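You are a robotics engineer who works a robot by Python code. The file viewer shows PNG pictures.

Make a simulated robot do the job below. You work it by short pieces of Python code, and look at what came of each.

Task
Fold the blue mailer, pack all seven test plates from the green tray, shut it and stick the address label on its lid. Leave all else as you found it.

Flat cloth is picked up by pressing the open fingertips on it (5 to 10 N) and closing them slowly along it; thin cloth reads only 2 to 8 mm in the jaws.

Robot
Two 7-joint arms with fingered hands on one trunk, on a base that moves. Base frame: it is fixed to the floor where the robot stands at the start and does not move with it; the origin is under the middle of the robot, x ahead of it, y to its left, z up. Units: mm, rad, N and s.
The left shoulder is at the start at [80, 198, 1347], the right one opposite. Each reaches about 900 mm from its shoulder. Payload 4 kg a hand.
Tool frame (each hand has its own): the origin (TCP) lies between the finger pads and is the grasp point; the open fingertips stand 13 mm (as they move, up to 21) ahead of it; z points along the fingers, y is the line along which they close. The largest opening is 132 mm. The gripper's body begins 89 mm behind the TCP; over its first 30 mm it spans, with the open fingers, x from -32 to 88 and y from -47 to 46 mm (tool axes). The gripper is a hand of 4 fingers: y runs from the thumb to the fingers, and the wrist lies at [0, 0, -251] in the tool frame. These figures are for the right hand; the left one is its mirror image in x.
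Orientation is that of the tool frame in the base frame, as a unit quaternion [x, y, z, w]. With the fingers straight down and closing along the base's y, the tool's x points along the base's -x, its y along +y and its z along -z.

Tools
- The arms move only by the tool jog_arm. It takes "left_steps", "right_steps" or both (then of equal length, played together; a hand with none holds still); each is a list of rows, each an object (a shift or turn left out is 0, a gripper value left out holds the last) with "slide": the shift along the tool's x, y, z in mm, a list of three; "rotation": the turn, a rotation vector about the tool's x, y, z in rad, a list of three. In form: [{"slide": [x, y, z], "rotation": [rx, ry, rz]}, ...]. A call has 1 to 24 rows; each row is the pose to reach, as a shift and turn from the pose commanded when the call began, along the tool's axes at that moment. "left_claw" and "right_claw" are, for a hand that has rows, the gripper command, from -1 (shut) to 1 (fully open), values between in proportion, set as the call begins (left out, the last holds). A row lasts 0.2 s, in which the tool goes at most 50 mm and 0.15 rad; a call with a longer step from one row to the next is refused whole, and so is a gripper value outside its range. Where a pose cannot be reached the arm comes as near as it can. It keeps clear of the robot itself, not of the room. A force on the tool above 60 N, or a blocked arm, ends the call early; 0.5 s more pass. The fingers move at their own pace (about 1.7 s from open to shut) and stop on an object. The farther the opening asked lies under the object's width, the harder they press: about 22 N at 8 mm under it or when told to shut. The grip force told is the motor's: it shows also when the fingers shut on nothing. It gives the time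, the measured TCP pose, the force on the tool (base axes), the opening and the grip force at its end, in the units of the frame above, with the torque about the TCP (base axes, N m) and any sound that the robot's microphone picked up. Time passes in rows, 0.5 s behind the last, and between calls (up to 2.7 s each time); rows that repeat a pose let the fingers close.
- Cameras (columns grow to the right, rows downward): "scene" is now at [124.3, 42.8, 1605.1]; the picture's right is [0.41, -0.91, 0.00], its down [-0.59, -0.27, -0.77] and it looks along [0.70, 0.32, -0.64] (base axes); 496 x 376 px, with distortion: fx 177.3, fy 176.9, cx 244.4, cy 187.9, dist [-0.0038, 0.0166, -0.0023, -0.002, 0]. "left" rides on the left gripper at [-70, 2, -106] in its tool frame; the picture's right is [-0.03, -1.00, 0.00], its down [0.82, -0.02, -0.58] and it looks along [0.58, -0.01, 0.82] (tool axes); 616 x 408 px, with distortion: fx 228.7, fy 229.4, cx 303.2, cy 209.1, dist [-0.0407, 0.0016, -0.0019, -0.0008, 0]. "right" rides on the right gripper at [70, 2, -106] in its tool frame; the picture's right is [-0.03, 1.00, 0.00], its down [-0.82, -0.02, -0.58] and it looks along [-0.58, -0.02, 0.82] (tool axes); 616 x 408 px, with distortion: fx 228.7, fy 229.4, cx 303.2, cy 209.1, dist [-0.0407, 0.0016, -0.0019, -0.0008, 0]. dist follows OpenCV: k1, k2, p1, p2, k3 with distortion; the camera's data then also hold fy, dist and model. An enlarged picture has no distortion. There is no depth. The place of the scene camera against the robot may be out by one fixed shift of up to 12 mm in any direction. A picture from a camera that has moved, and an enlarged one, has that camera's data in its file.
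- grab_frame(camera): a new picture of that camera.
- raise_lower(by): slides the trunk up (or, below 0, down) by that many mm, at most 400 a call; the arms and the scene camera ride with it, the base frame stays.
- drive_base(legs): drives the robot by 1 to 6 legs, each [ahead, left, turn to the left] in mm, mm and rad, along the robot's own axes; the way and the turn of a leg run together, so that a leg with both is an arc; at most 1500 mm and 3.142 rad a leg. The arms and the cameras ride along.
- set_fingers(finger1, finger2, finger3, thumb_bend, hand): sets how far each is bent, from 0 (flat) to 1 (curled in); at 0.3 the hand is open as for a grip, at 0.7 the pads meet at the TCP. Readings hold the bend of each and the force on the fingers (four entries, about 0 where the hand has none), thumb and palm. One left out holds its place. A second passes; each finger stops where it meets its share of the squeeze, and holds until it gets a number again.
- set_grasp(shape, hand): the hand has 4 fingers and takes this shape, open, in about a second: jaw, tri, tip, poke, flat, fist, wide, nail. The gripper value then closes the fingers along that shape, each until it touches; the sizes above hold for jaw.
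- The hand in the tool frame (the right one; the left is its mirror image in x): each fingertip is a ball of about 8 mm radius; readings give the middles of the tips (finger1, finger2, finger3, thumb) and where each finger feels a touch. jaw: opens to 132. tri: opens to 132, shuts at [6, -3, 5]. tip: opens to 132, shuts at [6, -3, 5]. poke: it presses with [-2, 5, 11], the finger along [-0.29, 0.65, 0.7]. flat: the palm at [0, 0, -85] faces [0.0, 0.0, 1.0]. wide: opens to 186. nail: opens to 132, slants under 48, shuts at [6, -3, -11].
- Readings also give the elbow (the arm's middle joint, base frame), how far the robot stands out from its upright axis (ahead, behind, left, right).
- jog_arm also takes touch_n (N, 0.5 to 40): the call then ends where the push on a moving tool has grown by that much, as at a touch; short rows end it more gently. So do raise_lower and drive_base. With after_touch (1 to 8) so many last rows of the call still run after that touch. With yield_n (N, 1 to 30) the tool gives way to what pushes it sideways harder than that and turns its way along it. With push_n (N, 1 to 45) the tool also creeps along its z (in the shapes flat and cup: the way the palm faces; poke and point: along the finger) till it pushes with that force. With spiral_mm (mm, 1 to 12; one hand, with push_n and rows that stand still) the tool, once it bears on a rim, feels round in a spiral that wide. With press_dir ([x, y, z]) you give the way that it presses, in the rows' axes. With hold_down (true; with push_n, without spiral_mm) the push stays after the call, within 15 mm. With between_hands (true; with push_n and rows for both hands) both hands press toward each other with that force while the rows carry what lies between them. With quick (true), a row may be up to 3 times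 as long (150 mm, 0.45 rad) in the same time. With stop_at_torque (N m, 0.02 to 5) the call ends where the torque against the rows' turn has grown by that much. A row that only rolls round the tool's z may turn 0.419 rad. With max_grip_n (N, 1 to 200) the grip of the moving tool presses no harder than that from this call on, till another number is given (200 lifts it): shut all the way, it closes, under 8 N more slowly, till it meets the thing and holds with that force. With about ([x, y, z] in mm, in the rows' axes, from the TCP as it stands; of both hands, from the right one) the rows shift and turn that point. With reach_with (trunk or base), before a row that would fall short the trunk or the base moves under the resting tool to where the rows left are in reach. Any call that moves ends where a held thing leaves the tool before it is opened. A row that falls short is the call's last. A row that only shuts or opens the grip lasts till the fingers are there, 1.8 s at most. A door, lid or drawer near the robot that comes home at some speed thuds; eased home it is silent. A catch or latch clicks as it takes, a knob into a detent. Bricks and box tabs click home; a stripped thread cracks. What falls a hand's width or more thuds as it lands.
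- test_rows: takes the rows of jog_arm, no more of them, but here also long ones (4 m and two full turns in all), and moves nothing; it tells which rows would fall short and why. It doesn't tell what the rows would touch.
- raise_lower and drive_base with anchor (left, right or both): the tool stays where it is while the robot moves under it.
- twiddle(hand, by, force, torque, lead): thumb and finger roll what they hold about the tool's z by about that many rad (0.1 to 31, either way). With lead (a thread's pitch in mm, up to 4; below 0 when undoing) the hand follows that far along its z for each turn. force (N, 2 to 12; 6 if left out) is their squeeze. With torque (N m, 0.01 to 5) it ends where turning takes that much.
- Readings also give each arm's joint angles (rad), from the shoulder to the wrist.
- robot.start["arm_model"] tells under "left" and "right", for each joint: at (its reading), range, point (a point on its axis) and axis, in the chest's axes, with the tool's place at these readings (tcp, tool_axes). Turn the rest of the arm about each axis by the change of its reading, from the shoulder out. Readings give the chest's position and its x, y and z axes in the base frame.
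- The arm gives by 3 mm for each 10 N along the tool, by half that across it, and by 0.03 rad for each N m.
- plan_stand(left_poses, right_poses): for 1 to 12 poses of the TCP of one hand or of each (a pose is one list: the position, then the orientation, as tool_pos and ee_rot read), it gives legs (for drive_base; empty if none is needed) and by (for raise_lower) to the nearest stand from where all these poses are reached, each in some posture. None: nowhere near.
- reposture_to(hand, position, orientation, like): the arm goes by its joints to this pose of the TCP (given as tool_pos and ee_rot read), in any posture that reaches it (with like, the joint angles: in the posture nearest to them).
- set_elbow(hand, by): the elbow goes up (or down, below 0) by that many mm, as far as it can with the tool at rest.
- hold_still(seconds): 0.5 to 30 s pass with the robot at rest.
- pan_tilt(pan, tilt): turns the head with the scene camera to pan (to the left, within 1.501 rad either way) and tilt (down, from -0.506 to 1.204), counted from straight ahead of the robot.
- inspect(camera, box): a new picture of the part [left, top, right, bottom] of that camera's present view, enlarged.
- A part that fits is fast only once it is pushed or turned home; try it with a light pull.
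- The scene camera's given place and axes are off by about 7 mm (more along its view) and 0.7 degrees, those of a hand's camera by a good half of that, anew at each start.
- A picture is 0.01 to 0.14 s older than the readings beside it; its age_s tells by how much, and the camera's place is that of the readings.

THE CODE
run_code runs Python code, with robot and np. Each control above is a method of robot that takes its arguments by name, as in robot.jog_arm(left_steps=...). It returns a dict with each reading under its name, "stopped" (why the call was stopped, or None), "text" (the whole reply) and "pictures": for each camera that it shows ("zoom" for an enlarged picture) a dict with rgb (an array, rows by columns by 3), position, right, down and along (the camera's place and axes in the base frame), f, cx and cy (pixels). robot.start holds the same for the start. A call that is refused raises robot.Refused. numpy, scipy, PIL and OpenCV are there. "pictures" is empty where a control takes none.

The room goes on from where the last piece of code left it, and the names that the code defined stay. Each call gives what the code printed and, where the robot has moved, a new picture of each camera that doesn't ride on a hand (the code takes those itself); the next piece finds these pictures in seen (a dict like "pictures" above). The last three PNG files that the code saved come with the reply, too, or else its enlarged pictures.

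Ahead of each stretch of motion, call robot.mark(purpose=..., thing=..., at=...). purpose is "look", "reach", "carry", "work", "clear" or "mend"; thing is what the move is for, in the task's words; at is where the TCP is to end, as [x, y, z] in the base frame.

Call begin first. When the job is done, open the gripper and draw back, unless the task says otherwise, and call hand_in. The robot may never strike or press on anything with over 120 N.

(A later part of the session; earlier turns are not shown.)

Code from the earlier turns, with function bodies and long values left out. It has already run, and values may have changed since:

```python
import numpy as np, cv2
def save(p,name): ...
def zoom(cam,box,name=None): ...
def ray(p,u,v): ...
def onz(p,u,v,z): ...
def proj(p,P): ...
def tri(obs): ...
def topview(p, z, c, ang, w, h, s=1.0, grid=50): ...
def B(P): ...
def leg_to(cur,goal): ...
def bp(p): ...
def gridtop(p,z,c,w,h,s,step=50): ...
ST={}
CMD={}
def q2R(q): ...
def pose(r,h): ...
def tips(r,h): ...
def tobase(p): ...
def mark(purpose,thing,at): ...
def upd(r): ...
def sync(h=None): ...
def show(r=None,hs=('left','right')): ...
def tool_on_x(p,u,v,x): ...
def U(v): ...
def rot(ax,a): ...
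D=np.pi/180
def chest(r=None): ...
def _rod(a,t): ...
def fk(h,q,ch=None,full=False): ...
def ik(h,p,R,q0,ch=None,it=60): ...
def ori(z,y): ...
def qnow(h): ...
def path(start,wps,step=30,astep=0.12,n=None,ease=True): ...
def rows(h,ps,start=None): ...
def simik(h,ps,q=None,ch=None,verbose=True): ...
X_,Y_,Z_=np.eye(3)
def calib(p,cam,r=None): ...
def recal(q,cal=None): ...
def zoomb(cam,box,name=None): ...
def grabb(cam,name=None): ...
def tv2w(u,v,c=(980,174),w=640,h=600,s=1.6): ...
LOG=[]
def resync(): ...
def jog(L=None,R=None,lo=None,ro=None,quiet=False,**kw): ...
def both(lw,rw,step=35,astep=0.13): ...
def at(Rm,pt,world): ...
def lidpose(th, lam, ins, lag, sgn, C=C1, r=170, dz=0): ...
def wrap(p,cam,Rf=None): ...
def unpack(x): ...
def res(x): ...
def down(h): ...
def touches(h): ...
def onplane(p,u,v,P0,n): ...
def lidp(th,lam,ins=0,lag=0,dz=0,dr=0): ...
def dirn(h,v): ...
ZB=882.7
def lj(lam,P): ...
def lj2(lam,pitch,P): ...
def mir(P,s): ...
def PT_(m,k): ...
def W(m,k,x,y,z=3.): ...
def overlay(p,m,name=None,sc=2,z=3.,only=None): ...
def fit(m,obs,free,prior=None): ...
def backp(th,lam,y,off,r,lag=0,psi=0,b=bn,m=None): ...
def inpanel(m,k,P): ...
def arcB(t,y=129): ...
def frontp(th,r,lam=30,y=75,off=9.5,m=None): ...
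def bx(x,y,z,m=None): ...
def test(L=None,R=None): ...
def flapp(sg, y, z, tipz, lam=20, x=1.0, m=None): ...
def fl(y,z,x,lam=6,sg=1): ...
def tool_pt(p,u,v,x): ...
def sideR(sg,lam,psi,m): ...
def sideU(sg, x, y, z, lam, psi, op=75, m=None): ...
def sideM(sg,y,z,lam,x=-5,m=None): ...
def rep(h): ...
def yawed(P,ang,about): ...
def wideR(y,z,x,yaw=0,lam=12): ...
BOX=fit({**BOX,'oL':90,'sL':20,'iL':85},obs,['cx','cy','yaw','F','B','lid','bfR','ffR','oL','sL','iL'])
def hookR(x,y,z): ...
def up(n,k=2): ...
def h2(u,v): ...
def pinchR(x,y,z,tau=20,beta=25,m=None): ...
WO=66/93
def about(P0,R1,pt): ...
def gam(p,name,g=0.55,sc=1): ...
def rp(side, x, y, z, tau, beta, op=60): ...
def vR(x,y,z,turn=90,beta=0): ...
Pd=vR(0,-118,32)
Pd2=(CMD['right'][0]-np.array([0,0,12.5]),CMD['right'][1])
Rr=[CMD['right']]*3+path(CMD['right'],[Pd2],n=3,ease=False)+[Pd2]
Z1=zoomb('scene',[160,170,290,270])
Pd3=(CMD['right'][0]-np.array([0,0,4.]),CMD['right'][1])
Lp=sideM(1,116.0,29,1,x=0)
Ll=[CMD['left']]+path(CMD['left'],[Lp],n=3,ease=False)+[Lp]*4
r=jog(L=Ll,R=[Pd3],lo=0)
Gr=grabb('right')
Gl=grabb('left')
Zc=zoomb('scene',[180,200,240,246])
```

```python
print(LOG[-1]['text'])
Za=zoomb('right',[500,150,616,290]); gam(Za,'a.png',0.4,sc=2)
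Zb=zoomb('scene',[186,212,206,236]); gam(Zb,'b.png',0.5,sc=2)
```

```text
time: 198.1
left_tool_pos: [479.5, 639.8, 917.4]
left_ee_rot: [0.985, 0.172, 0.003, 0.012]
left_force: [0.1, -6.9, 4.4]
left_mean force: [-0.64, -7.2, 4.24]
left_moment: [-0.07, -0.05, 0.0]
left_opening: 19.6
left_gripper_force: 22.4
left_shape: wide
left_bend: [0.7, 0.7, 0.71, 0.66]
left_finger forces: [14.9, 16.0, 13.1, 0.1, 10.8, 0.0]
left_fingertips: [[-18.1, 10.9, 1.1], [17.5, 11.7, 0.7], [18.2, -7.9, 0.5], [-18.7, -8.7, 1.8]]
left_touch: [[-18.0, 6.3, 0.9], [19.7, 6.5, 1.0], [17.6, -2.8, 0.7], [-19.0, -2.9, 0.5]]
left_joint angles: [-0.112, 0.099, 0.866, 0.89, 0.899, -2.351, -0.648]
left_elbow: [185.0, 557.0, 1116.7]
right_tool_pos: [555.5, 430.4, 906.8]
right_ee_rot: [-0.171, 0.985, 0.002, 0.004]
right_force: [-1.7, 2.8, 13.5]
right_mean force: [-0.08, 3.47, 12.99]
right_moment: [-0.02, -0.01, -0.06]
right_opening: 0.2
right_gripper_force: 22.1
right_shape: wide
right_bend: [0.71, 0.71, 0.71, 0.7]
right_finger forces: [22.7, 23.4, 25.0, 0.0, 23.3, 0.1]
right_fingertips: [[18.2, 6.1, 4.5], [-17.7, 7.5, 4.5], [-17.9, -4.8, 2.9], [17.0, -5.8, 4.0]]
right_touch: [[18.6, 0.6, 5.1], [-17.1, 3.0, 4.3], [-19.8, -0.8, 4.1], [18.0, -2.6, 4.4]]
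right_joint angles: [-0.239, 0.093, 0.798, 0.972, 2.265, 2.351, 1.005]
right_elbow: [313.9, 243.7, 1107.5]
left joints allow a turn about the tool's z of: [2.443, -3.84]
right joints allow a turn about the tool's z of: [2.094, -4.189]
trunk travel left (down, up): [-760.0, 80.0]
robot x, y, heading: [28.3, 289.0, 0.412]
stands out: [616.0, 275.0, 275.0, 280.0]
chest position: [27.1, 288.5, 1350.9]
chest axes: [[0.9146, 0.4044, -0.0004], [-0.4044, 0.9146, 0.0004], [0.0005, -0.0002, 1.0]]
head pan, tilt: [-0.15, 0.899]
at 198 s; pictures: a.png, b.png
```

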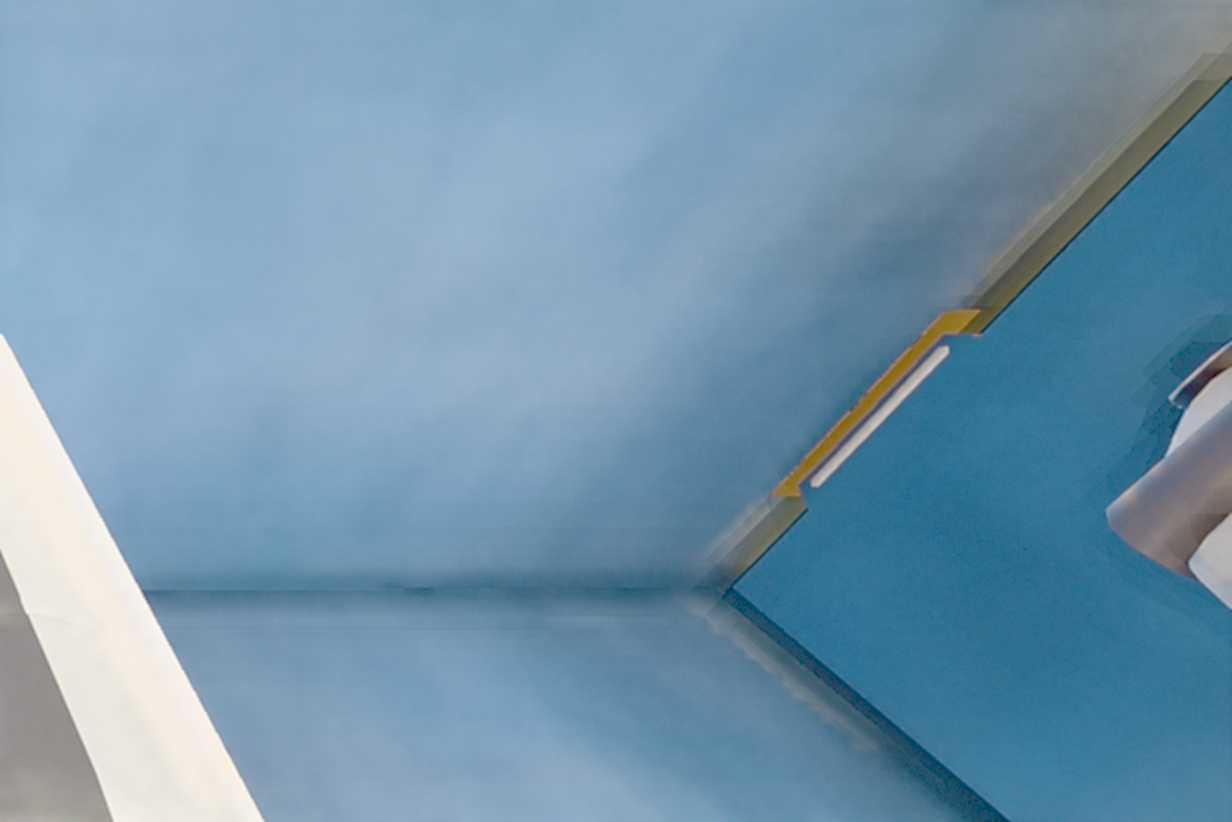

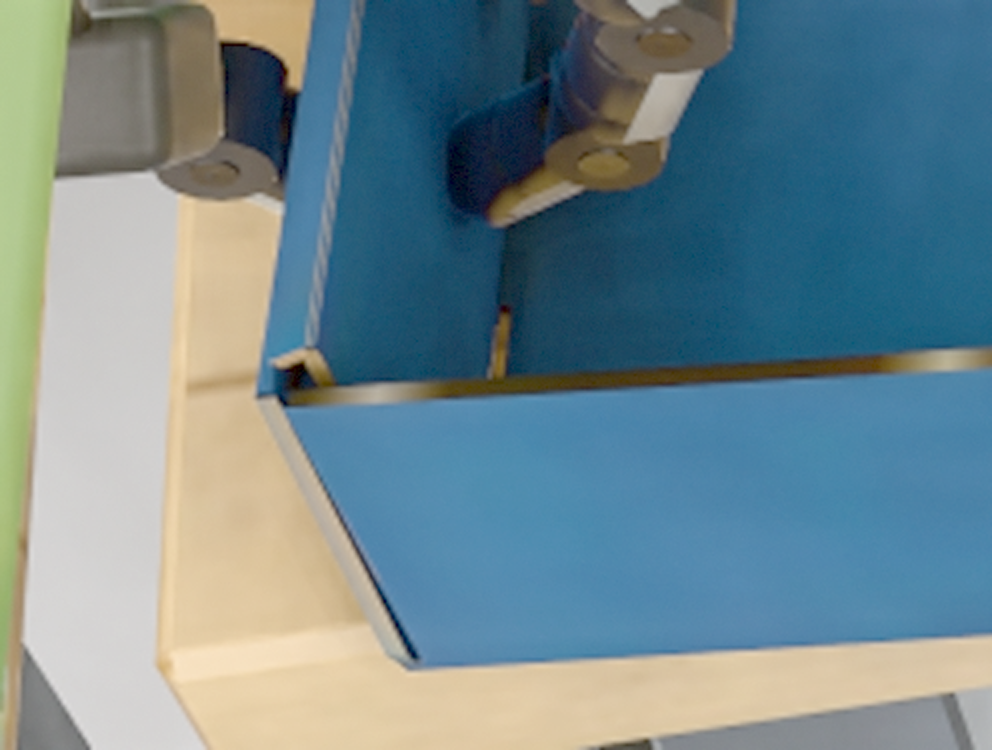

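```python
Rb,tb=PT_(BOX,'base')
for uv in [(775,495),(945,310),(800,495),(980,310)]: print('slot',inpanel(BOX,'base',onz(Za,*h2(*uv),ZB)))
print('corner',inpanel(BOX,'base',onz(Za,*h2(695,592),ZB)))
for y in (106.5,108):
  for nm,uv in [('edge',(735,588)),('edge',(805,510)),('edge',(980,335)),('tab',(812,487)),('tab',(940,347))]:
    o,d=ray(Za,*h2(*uv)); n=Rb[:,1]; t=((bx(0,y,0)-o)@n)/(d@n); print(y,nm,inpanel(BOX,'base',o+t*d))
Zc=zoomb('left',[265,0,365,70]); gam(Zc,'c.png',0.5,sc=2)
```

```text
slot [ 62.7 107.3   2.9]
slot [ 29.8 107.2   2.9]
slot [ 62.8 110.9   2.9]
slot [ 29.9 111.8   2.9]
corner [ 83.3 108.7   2.9]
106.5 edge [ 77.3 106.5   7.6]
106.5 edge [ 61.5 106.5   7.3]
106.5 edge [ 30.2 106.5   7.9]
106.5 tab [ 58.2 106.5   6. ]
106.5 tab [ 33.7 106.5   5.7]
108 edge [ 78.3 108.    6.7]
108 edge [ 62.4 108.    6.4]
108 edge [ 30.9 108.    7. ]
108 tab [ 59.1 108.    5.1]
108 tab [ 34.4 108.    4.8]
at 198 s; pictures: c.png
```

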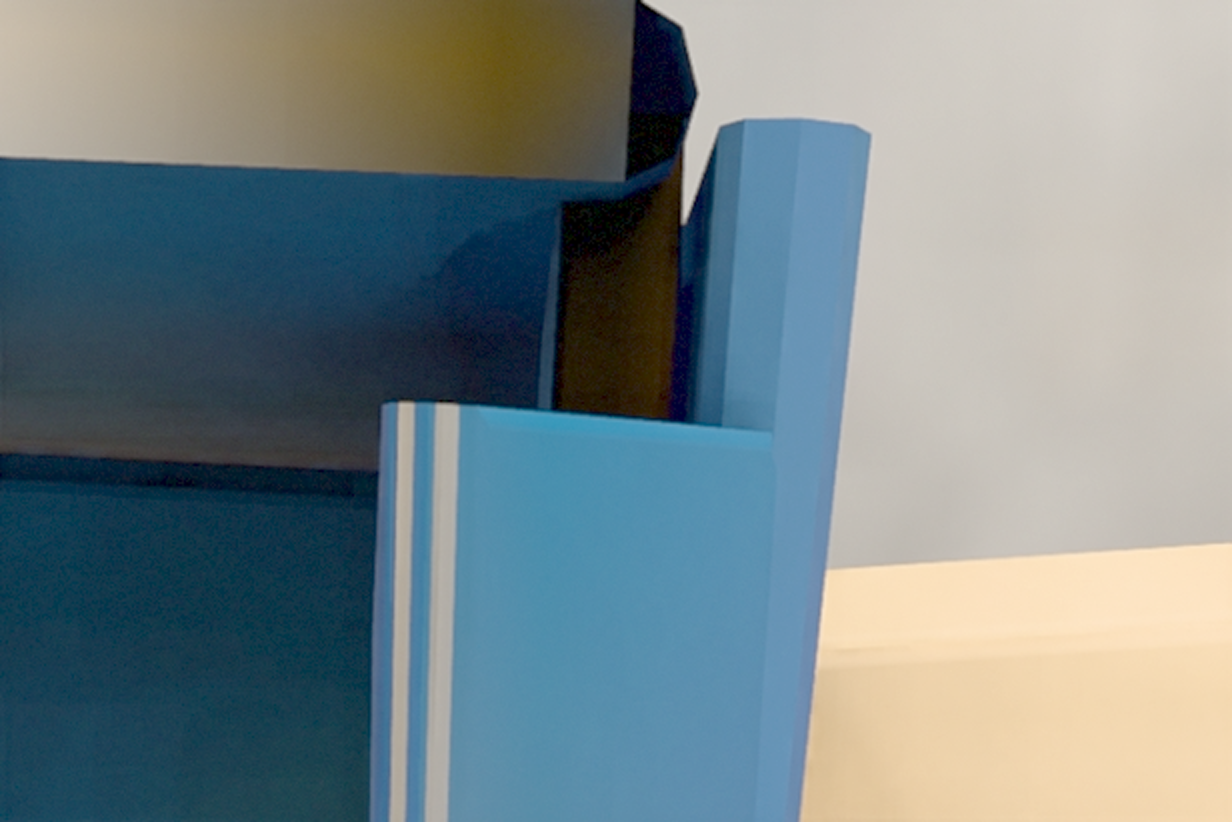

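```python
p0,R0=CMD['left']
Lp=(p0+Rb@np.array([0,-2.,-12.]),R0)
r=jog(L=path(CMD['left'],[Lp],n=4,ease=False)+[Lp]*2); rep('left'); print(ST['left_fingertips'])
Za=zoomb('right',[500,150,616,290]); gam(Za,'a.png',0.4,sc=2)
Zb=zoomb('scene',[186,212,206,236]); gam(Zb,'b.png',0.5,sc=2)
```

```text
t 199.4 stopped: None
left p [702.1 380.  916.3] z [ 0.01 -0.03 -1.  ] y [-0.09 -1.    0.02] F [-9.3 -2.8 23.5] open 19.9 grip 22.1 ff [17.2, 17.1, 16.4, 0.1, 14.9, 0.0]
  | left_mean force: [-7.29, -5.95, 23.55] | left_touch: [[-18.2, 6.1, 0.9], [17.4, 5.8, 1.8], [17.7, -2.5, 1.1], [-18.4, -2.7, 0.7]] | right_mean force: [4.48, 4.57, 10.45] | right_touch: [[17.3, 1.1, 4.8], [-17.4, 2.3, 3.6], [-20.0, -0.7, 4.0], [18.1, -1.6, 4.3]] | left joints allow a turn about the tool's z of: [2.443, -3.84]
[[-18.3, 101.6, 35.4], [17.3, 100.7, 36.3], [18.1, 120.3, 36.1], [-18.8, 121.2, 34.2]] [[-18.3, 106.4, 35.5], [17.2, 106.6, 35.1], [17.6, 114.9, 35.6], [-18.5, 115.2, 35.5]]
[[-18.1, 10.9, 1.1], [17.5, 11.7, 0.7], [18.2, -7.9, 0.5], [-18.7, -8.7, 1.8]]
at 199 s; pictures: scene, a.png, b.png
```

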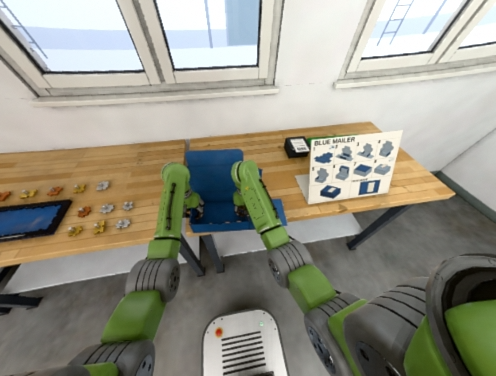

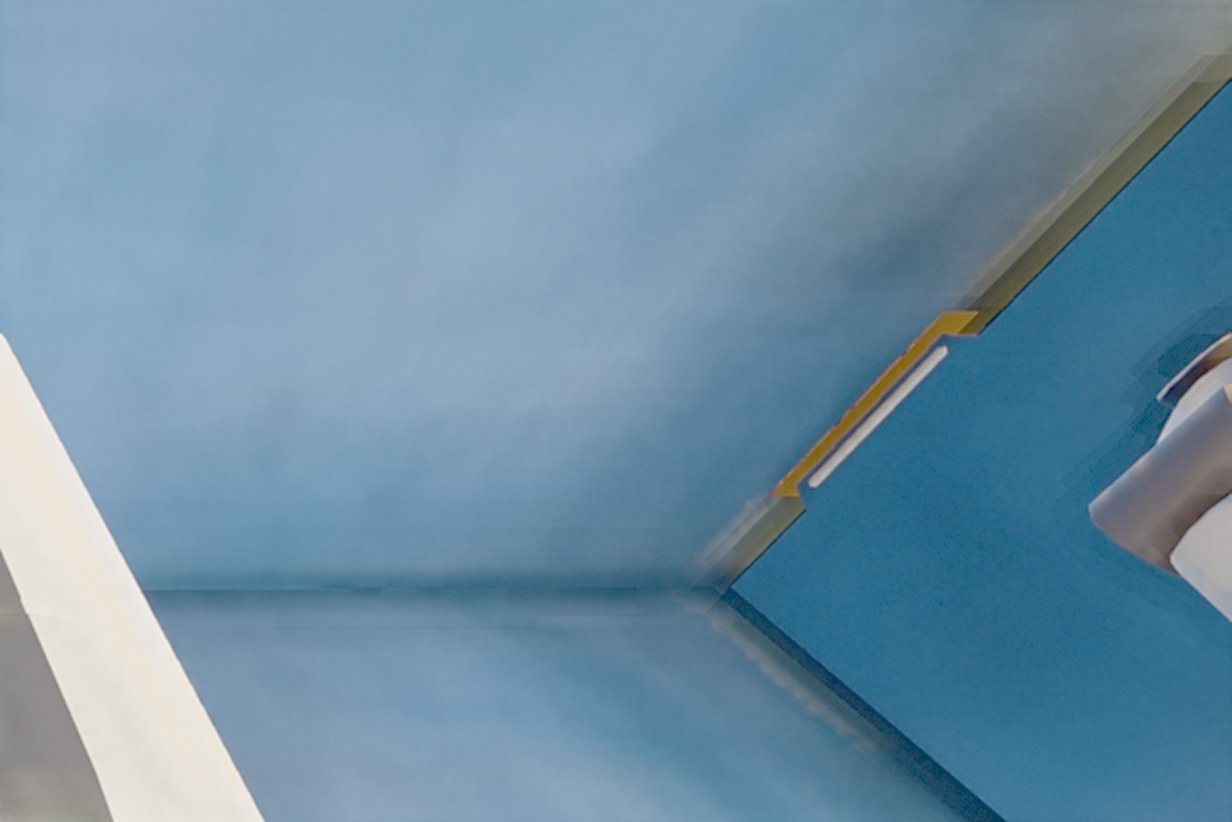

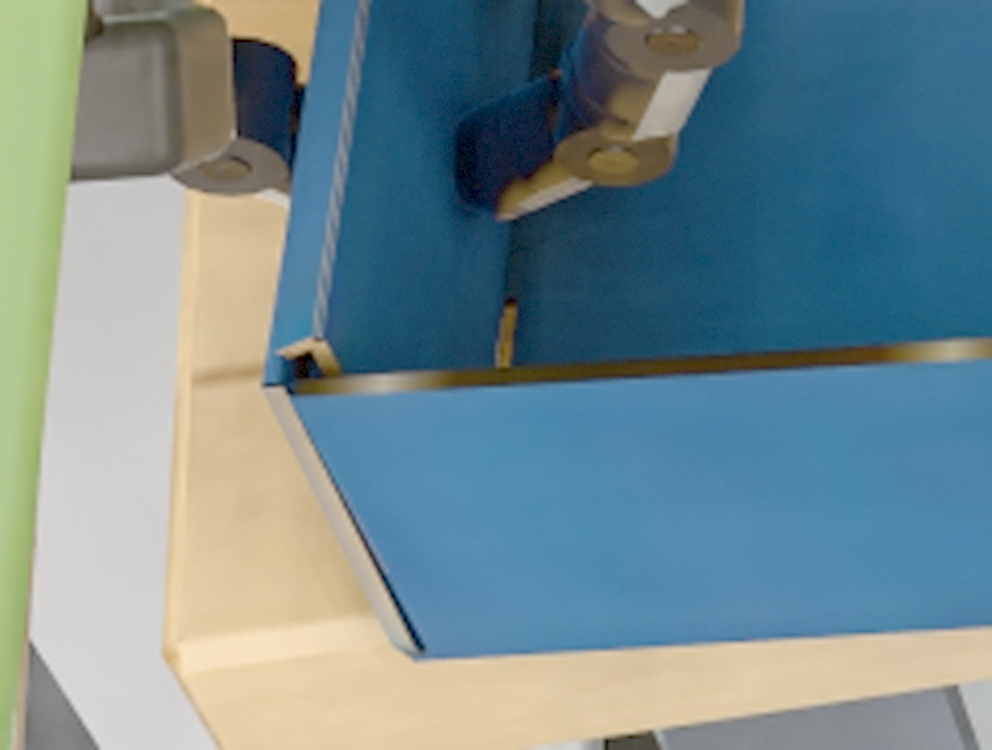

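```python
def topP(sg,y,z,tau,x=10,m=None):
    # rear fingertip pair centred at box (x, sg*y, z); hand tipped toward the robot by tau
    m=m or BOX; Rb,_=PT_(m,'base'); R=Rb@rot(Y_,-tau*D)@ori(-Z_,[0,-sg,0])
    return at(R,[sg*18,0,5],bx(x,sg*y,z,m))
BOX['cy']=263.; BOX['cx']=BOX['cx']+1.5
CMD['left']=(np.array([CMD['left'][0][0],CMD['left'][0][1]+2.0,903.5]),CMD['left'][1])
print(inpanel(BOX,'base',CMD['left'][0]))
wl=[topP(1,113,50,8,x=18),topP(1,115,82,35,x=14),topP(1,116.5,99,58)]
Ll=path(CMD['left'],wl,step=20,astep=0.13); print(len(Ll))
if test(L=Ll+[topP(1,116.5,85,58)]):
    mark('reach','top fold of the left wall of the blue mailer',Ll[-1][0])
    r=jog(L=Ll,lo=42*WO); rep('left')
    Za=zoomb('right',[440,100,616,330]); gam(Za,'a.png',0.5,sc=2); Gl=grabb('left'); overlay(Gl,{**BOX,'B':90,'F':90},'b.png',only=['base','B','F'])
    Zb=zoomb('scene',[175,190,235,240]); gam(Zb,'c.png',0.6,sc=2)
```

```text
[ -0.9 119.7  23.7]
10
every row is in reach
t 202.6 stopped: None
left p [700.  379.1 965.4] z [ 0.84 -0.08 -0.53] y [-0.09 -1.    0.  ] F [ 0.4 -0.3  0.1] open 41.9 grip 0.1 ff [0.7, 0.0, 0.0, 0.1, 0.0, 0.0]
  | left_touch: [[-22.8, 24.7, 8.1], -, -, -] | right_touch: [[16.7, 1.1, 4.8], [-16.8, 3.6, 4.0], [-20.5, -1.6, 3.6], [18.8, -1.8, 3.8]] | left joints allow a turn about the tool's z of: [1.745, -4.189]
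[[-9.3, 86.3, 67.7], [9.0, 87.3, 98.6], [11.5, 144.6, 97.3], [-7.9, 145.6, 66.9]] [[-9.4, 91.5, 62.0], None, None, None]
at 203 s; pictures: scene, a.png, b.png, c.png
```

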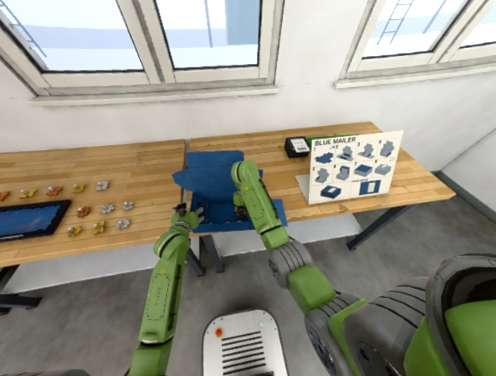

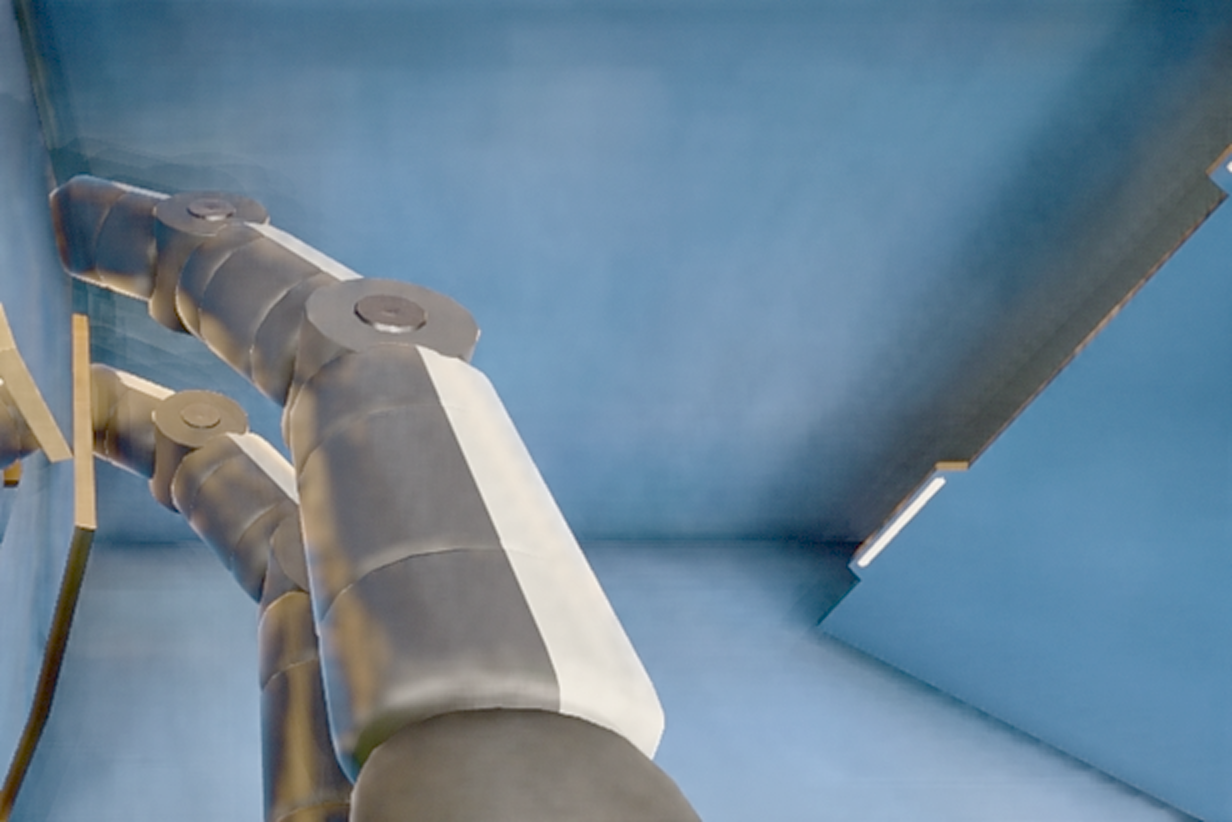

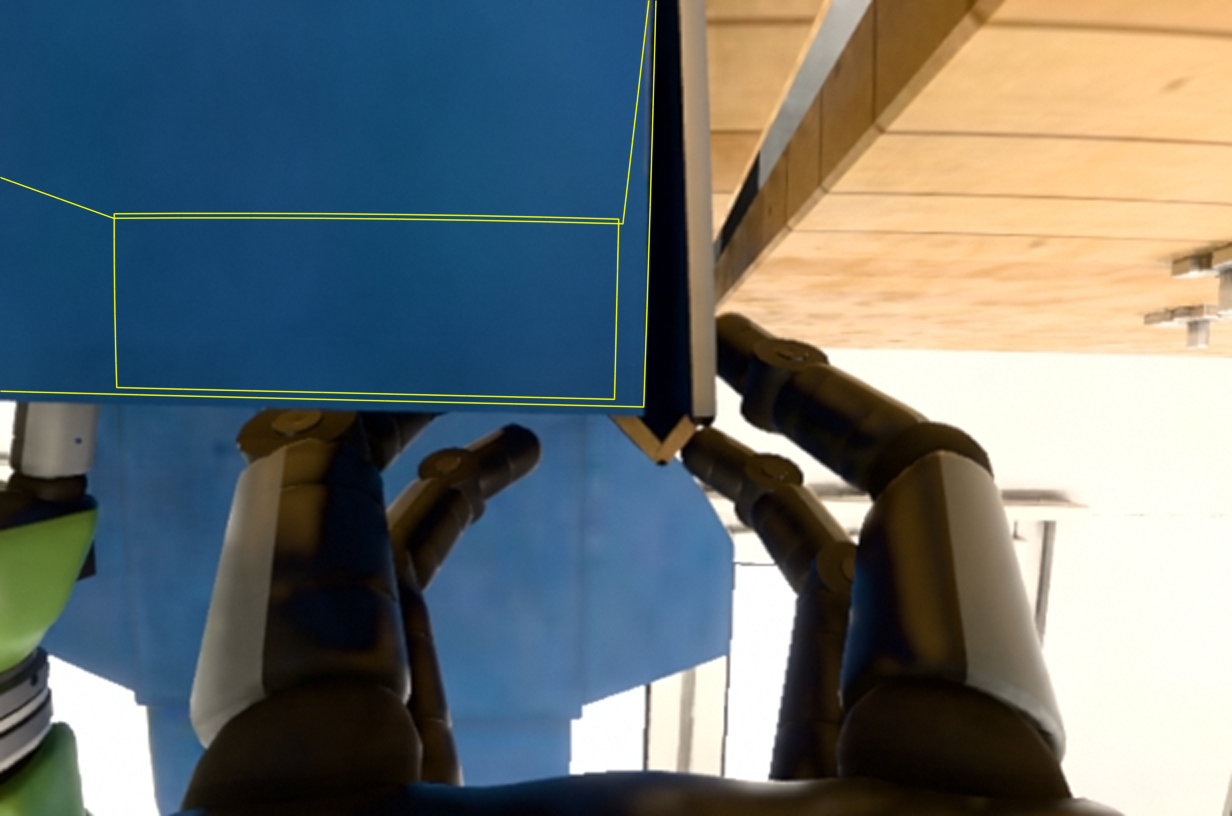

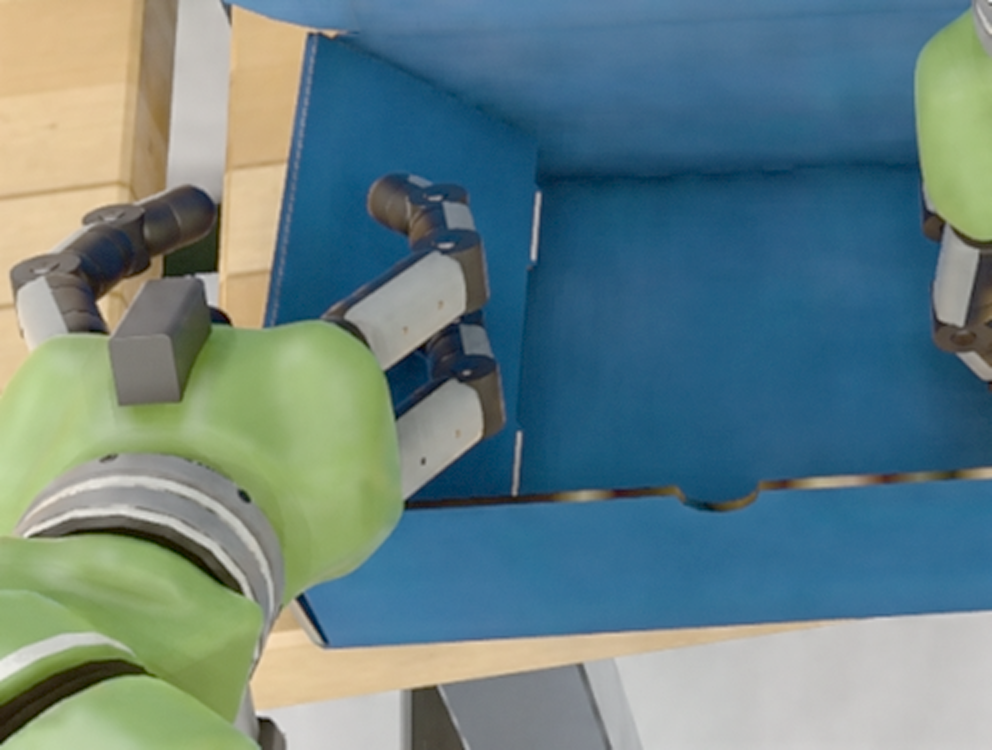

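```python
mark('work','left inner wall of the blue mailer (press tabs home)',topP(1,116.5,90,58)[0])
Lp=topP(1,116.5,98.5,58)
r=jog(L=[Lp]*6,lo=0); rep('left'); print(ST['left_fingertips'])
Za=zoomb('right',[500,150,616,290]); gam(Za,'a.png',0.4,sc=2); Zl=zoomb('left',[240,150,400,260]); gam(Zl,'b.png',0.5,sc=2)
```

```text
t 205.3 stopped: None
left p [700.4 380.2 964.9] z [ 0.84 -0.08 -0.53] y [-0.09 -1.   -0.  ] F [-0.1  1.8 -0.2] open 8.8 grip 10.2 ff [2.9, 0.0, 0.0, 0.1, 4.6, 0.0]
  | left_mean force: [-0.14, 0.52, 0.38] | left_touch: [[-20.5, 13.3, 3.2], -, -, [-17.6, -1.0, 2.7]] | right_mean force: [-0.09, 3.28, 10.67] | right_touch: [[16.7, 1.4, 5.2], [-17.3, 3.0, 3.2], [-19.4, -0.6, 4.1], [19.0, -2.4, 4.3]] | left joints allow a turn about the tool's z of: [1.745, -4.189]
[[-11.9, 98.3, 68.8], [9.8, 110.0, 97.7], [10.5, 120.5, 98.0], [-10.2, 124.5, 68.3]] [[-12.1, 104.0, 66.0], None, None, [-10.8, 118.3, 68.8]]
[[-18.1, 19.0, 1.9], [17.9, 7.2, 4.8], [18.5, -3.3, 5.2], [-17.6, -7.2, 3.5]]
at 205 s; pictures: scene, a.png, b.png
```

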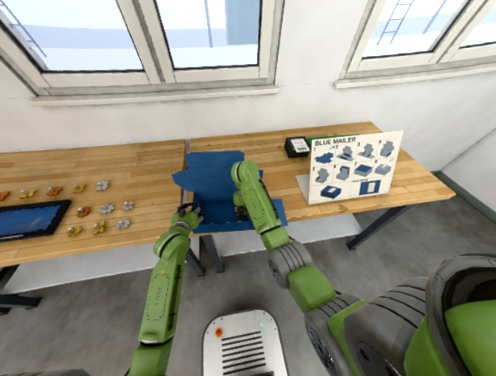

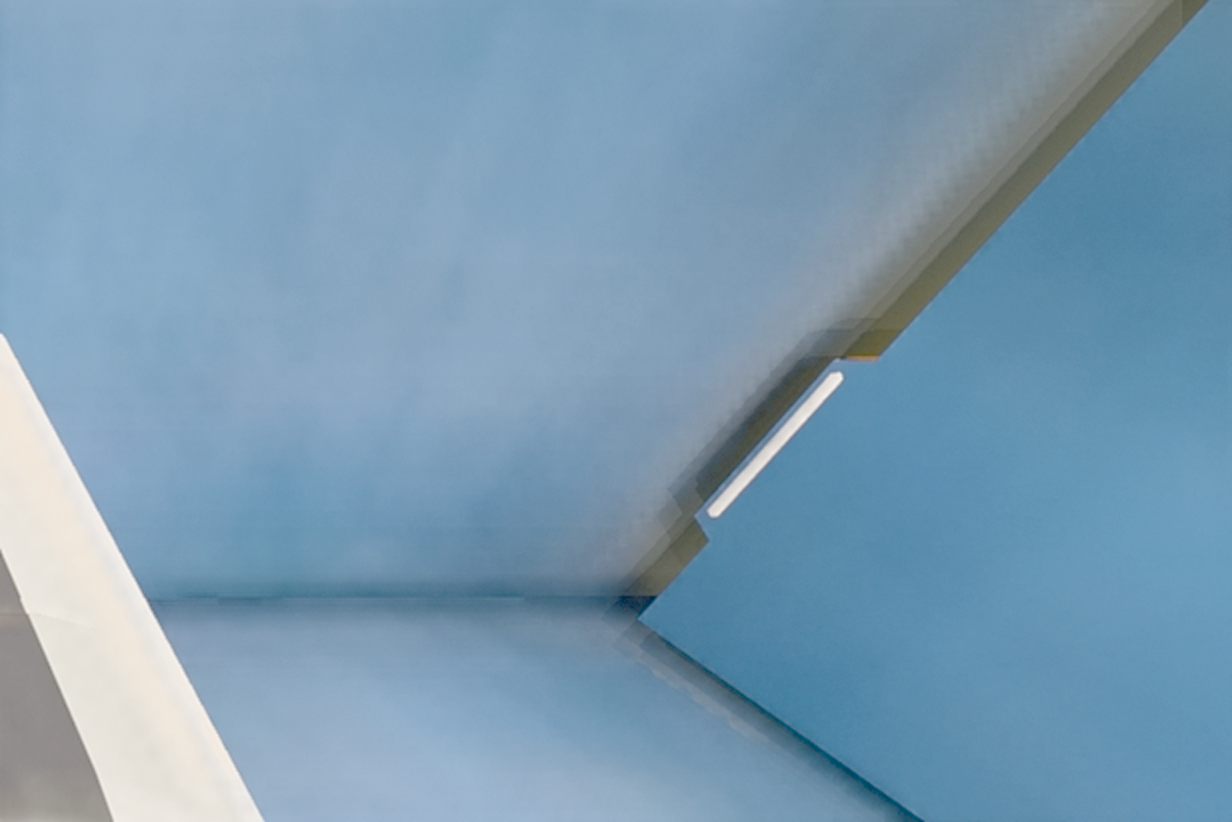

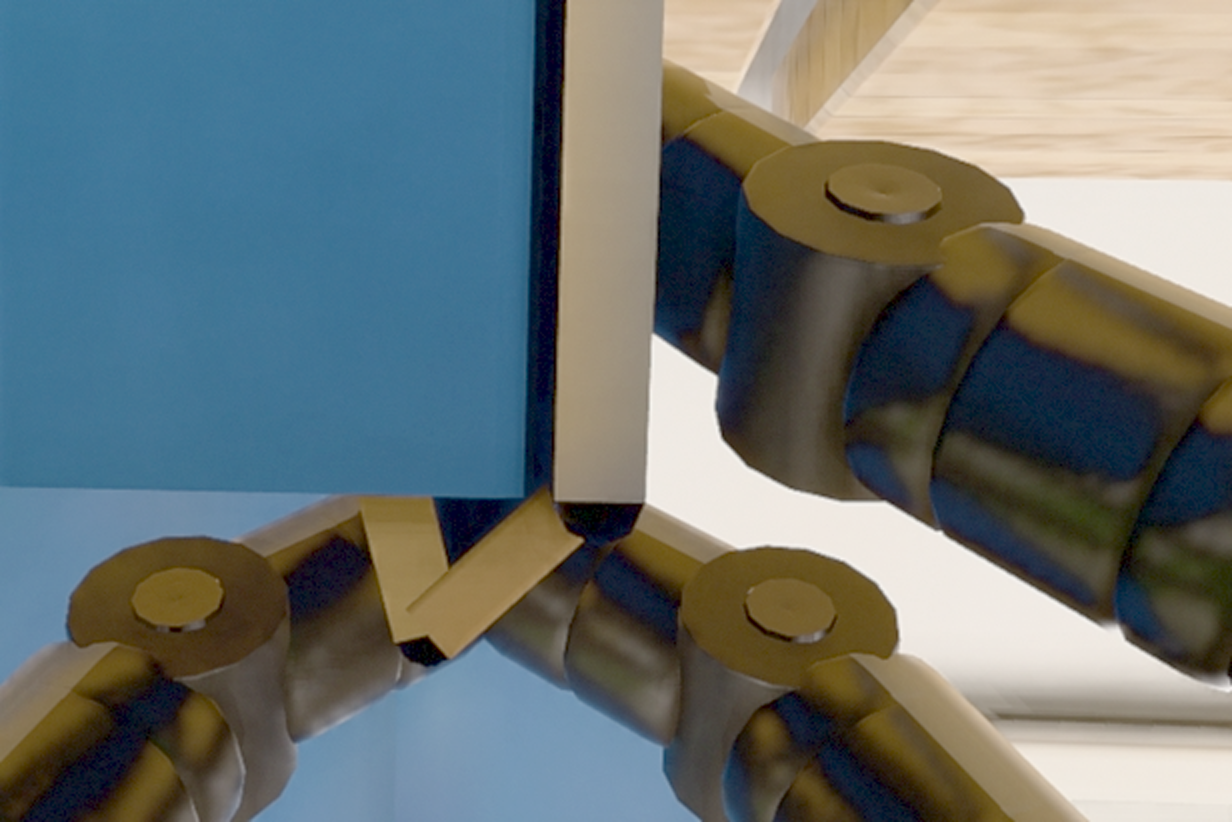

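```python
Lp=topP(1,116.5,84,58)
r=jog(L=[CMD['left']]*2+path(CMD['left'],[Lp],n=5,ease=False)+[Lp]); rep('left'); print(ST['left_fingertips'])
Za=zoomb('right',[500,150,616,290]); gam(Za,'a.png',0.4,sc=2); Zl=zoomb('left',[240,150,400,260]); gam(Zl,'b.png',0.5,sc=2)
```

```text
t 207.4 stopped: None
left p [697.8 379.7 961.7] z [ 0.85 -0.08 -0.52] y [-0.09 -1.   -0.  ] F [-1.8  5.1 17.6] open 4.8 grip 21.9 ff [12.9, 0.0, 0.0, 0.0, 22.0, 0.0]
  | left_touch: [[-19.4, 9.3, 2.0], -, -, [-17.9, -0.6, 2.9]] | right_touch: [[16.2, 2.3, 4.8], [-17.1, 2.8, 3.5], [-19.7, -0.6, 3.7], [19.4, -1.7, 3.8]] | left joints allow a turn about the tool's z of: [1.745, -4.189]
[[-13.8, 102.5, 65.6], [7.2, 108.2, 95.0], [7.2, 117.8, 94.3], [-12.7, 122.2, 65.1]] [[-14.7, 107.4, 64.2], None, None, [-13.2, 117.3, 65.1]]
[[-17.7, 14.2, 2.1], [18.3, 8.3, 4.9], [17.6, -1.3, 5.2], [-17.7, -5.5, 3.2]]
at 207 s; pictures: scene, a.png, b.png
```

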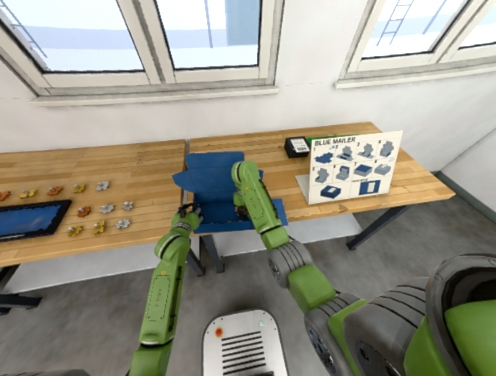

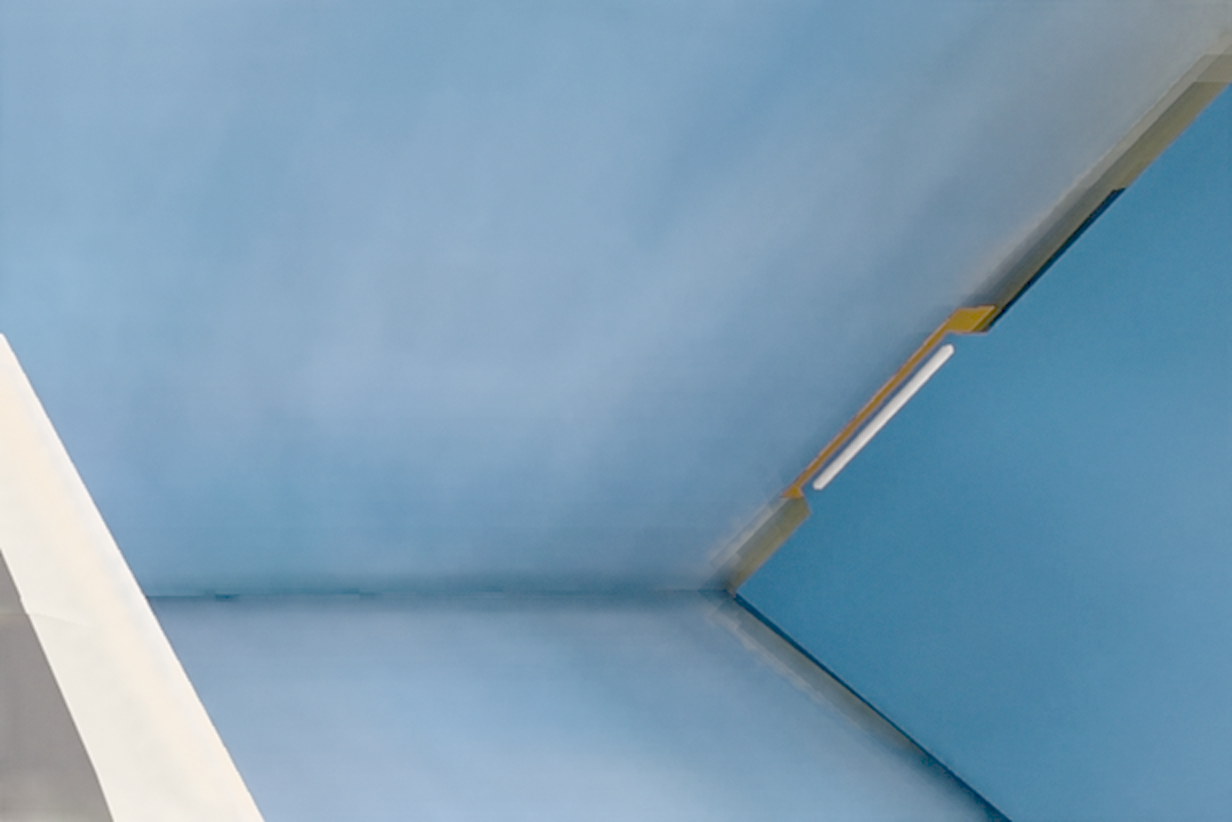

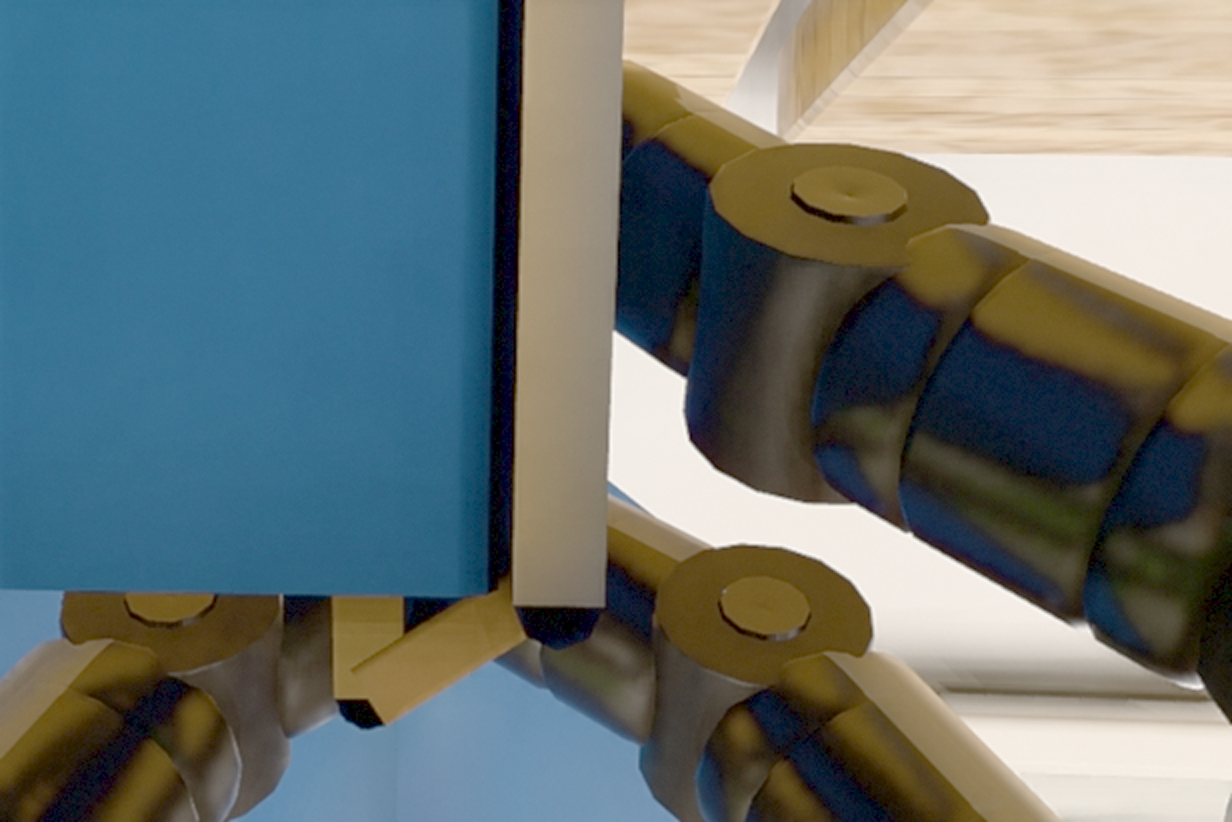

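```python
p0,R0=CMD['left']; Lp=(p0+np.array([2.,0,-16.]),R0)
r=jog(L=path(CMD['left'],[Lp],n=4,ease=False)+[Lp]); rep('left'); print(ST['left_fingertips'])
Za=zoomb('right',[500,150,616,290]); gam(Za,'a.png',0.4,sc=2); Zl=zoomb('left',[240,150,400,260]); gam(Zl,'b.png',0.5,sc=2)
```

```text
t 208.9 stopped: None
left p [699.  377.1 958.3] z [ 0.87 -0.08 -0.49] y [-0.1 -1.   0. ] F [-8.9  4.6 35.1] open 5.1 grip 22.2 ff [13.7, 0.0, 0.1, 0.0, 23.5, 0.1]
  | left_touch: [[-18.4, 8.4, 1.2], -, -, [-17.8, -1.8, 2.8]] | right_touch: [[17.2, 2.2, 5.2], [-16.9, 3.1, 3.9], [-19.9, -1.1, 3.5], [19.5, -1.4, 4.0]] | left joints allow a turn about the tool's z of: [1.745, -4.189]
[[-13.5, 101.4, 62.6], [8.2, 105.7, 92.1], [8.2, 115.3, 91.3], [-10.8, 120.7, 61.1]] [[-12.9, 105.8, 61.9], None, None, [-11.2, 116.0, 61.6]]
[[-18.0, 12.8, 0.5], [18.3, 8.3, 4.9], [17.6, -1.3, 5.2], [-18.1, -6.6, 3.4]]
at 209 s; pictures: scene, a.png, b.png
```

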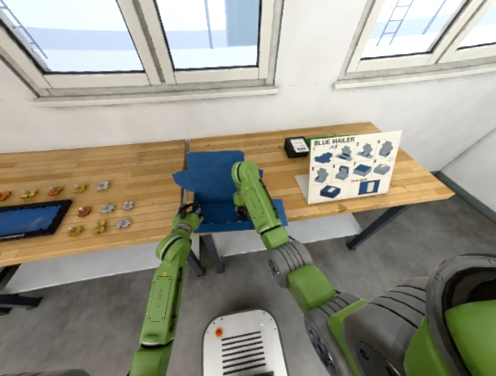

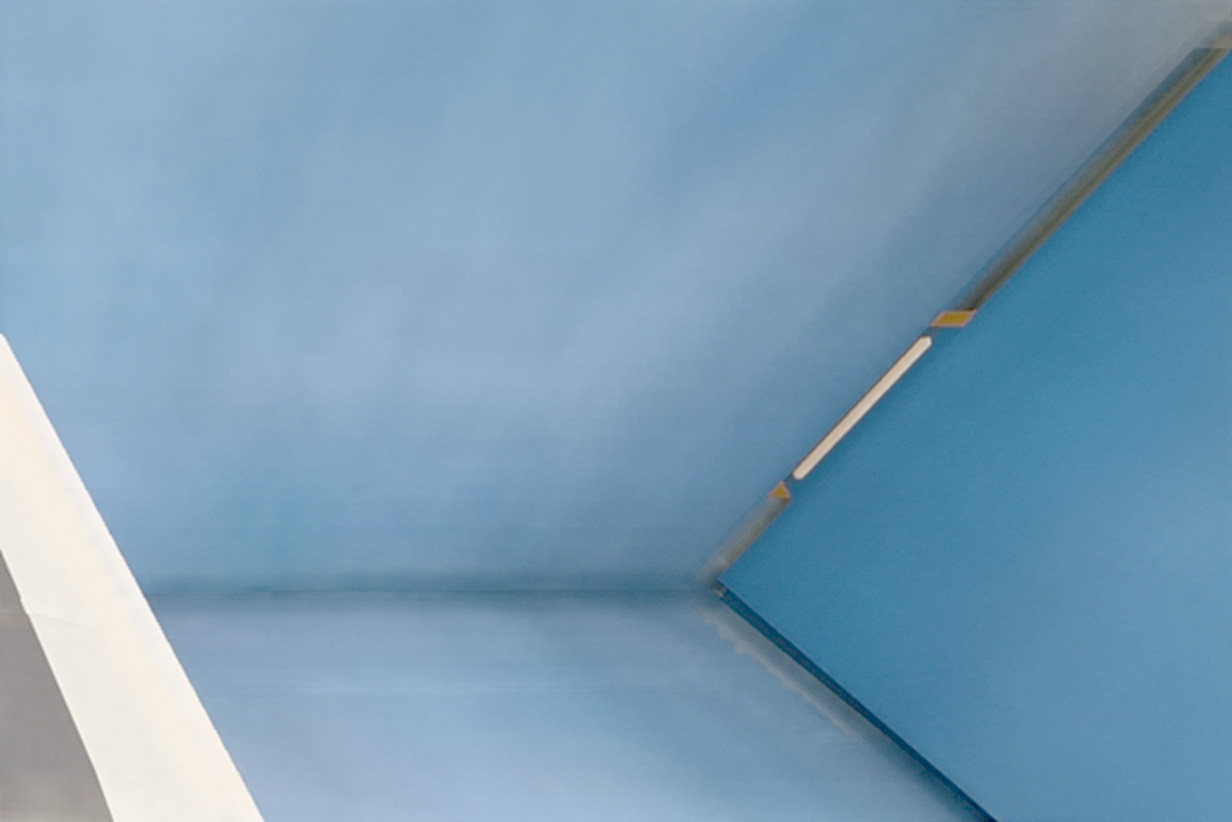

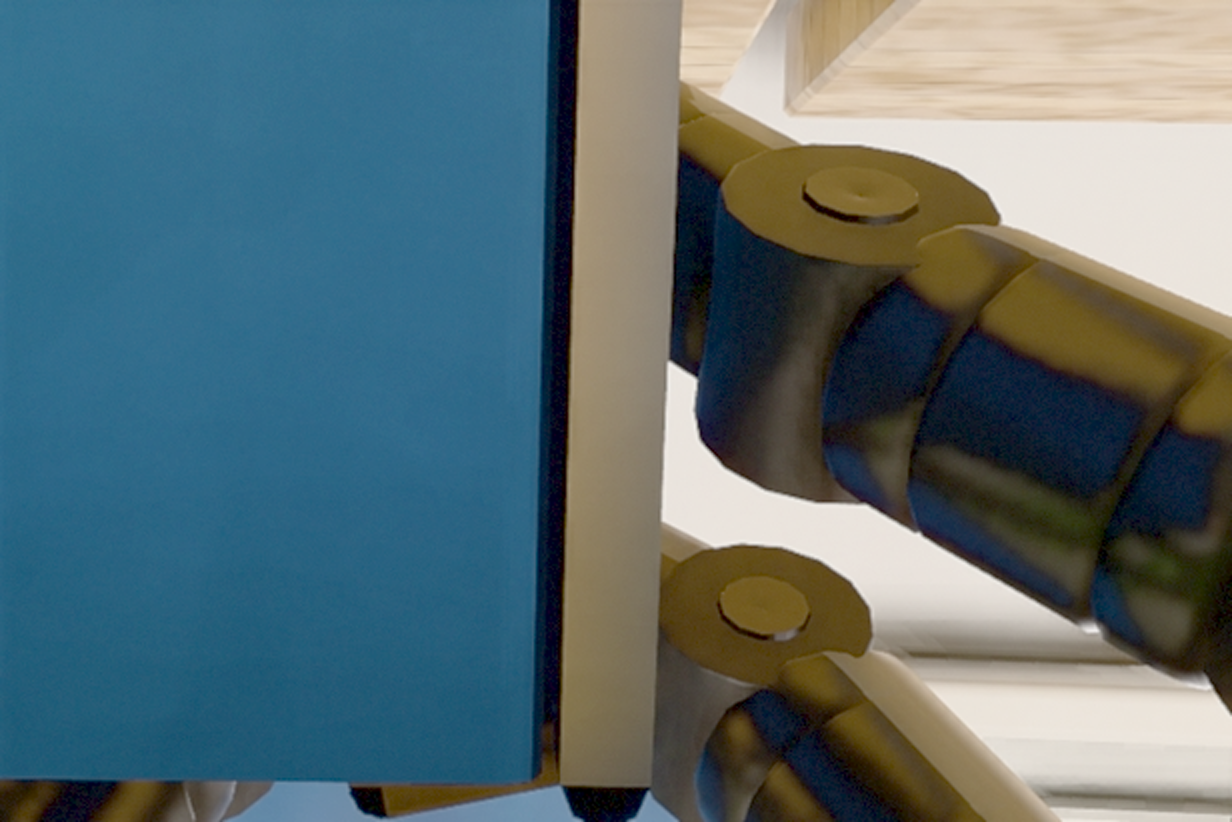

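```python
p0,R0=CMD['left']; Lp=(p0+np.array([2.,0,-9.]),R0)
r=jog(L=path(CMD['left'],[Lp],n=3,ease=False)+[Lp]); rep('left'); print(ST['left_fingertips'])
print([l for l in r['text'].split('\n') if 'sound' in l.lower() or 'click' in l.lower()])
Za=zoomb('right',[500,150,616,290]); gam(Za,'a.png',0.4,sc=2); Zl=zoomb('left',[240,170,400,290]); gam(Zl,'b.png',0.5,sc=2)
```

```text
t 210.2 stopped: None
left p [700.2 379.6 957.4] z [ 0.88 -0.08 -0.47] y [-0.09 -1.    0.  ] F [-16.9   5.9  49.1] open 5.5 grip 22.2 ff [14.6, 0.0, 0.0, 0.0, 24.6, 0.1]
  | left_touch: [[-17.9, 8.5, 0.3], -, -, [-18.5, -2.6, 2.1]] | right_touch: [[17.1, 2.3, 5.2], [-17.0, 3.3, 3.8], [-18.9, -1.7, 4.7], [18.6, -1.7, 3.2]] | left joints allow a turn about the tool's z of: [1.745, -4.189] | heard: click, click
[[-12.2, 103.9, 61.5], [8.9, 108.4, 91.4], [8.5, 118.3, 91.3], [-9.9, 123.6, 60.6]] [[-12.3, 108.2, 61.7], None, None, [-10.9, 119.3, 60.3]]
[[-18.0, 12.8, 0.5], [18.3, 8.3, 4.9], [18.0, -1.6, 4.5], [-17.8, -6.9, 2.8]]
['heard: click, click']
at 210 s; pictures: scene, a.png, b.png
```

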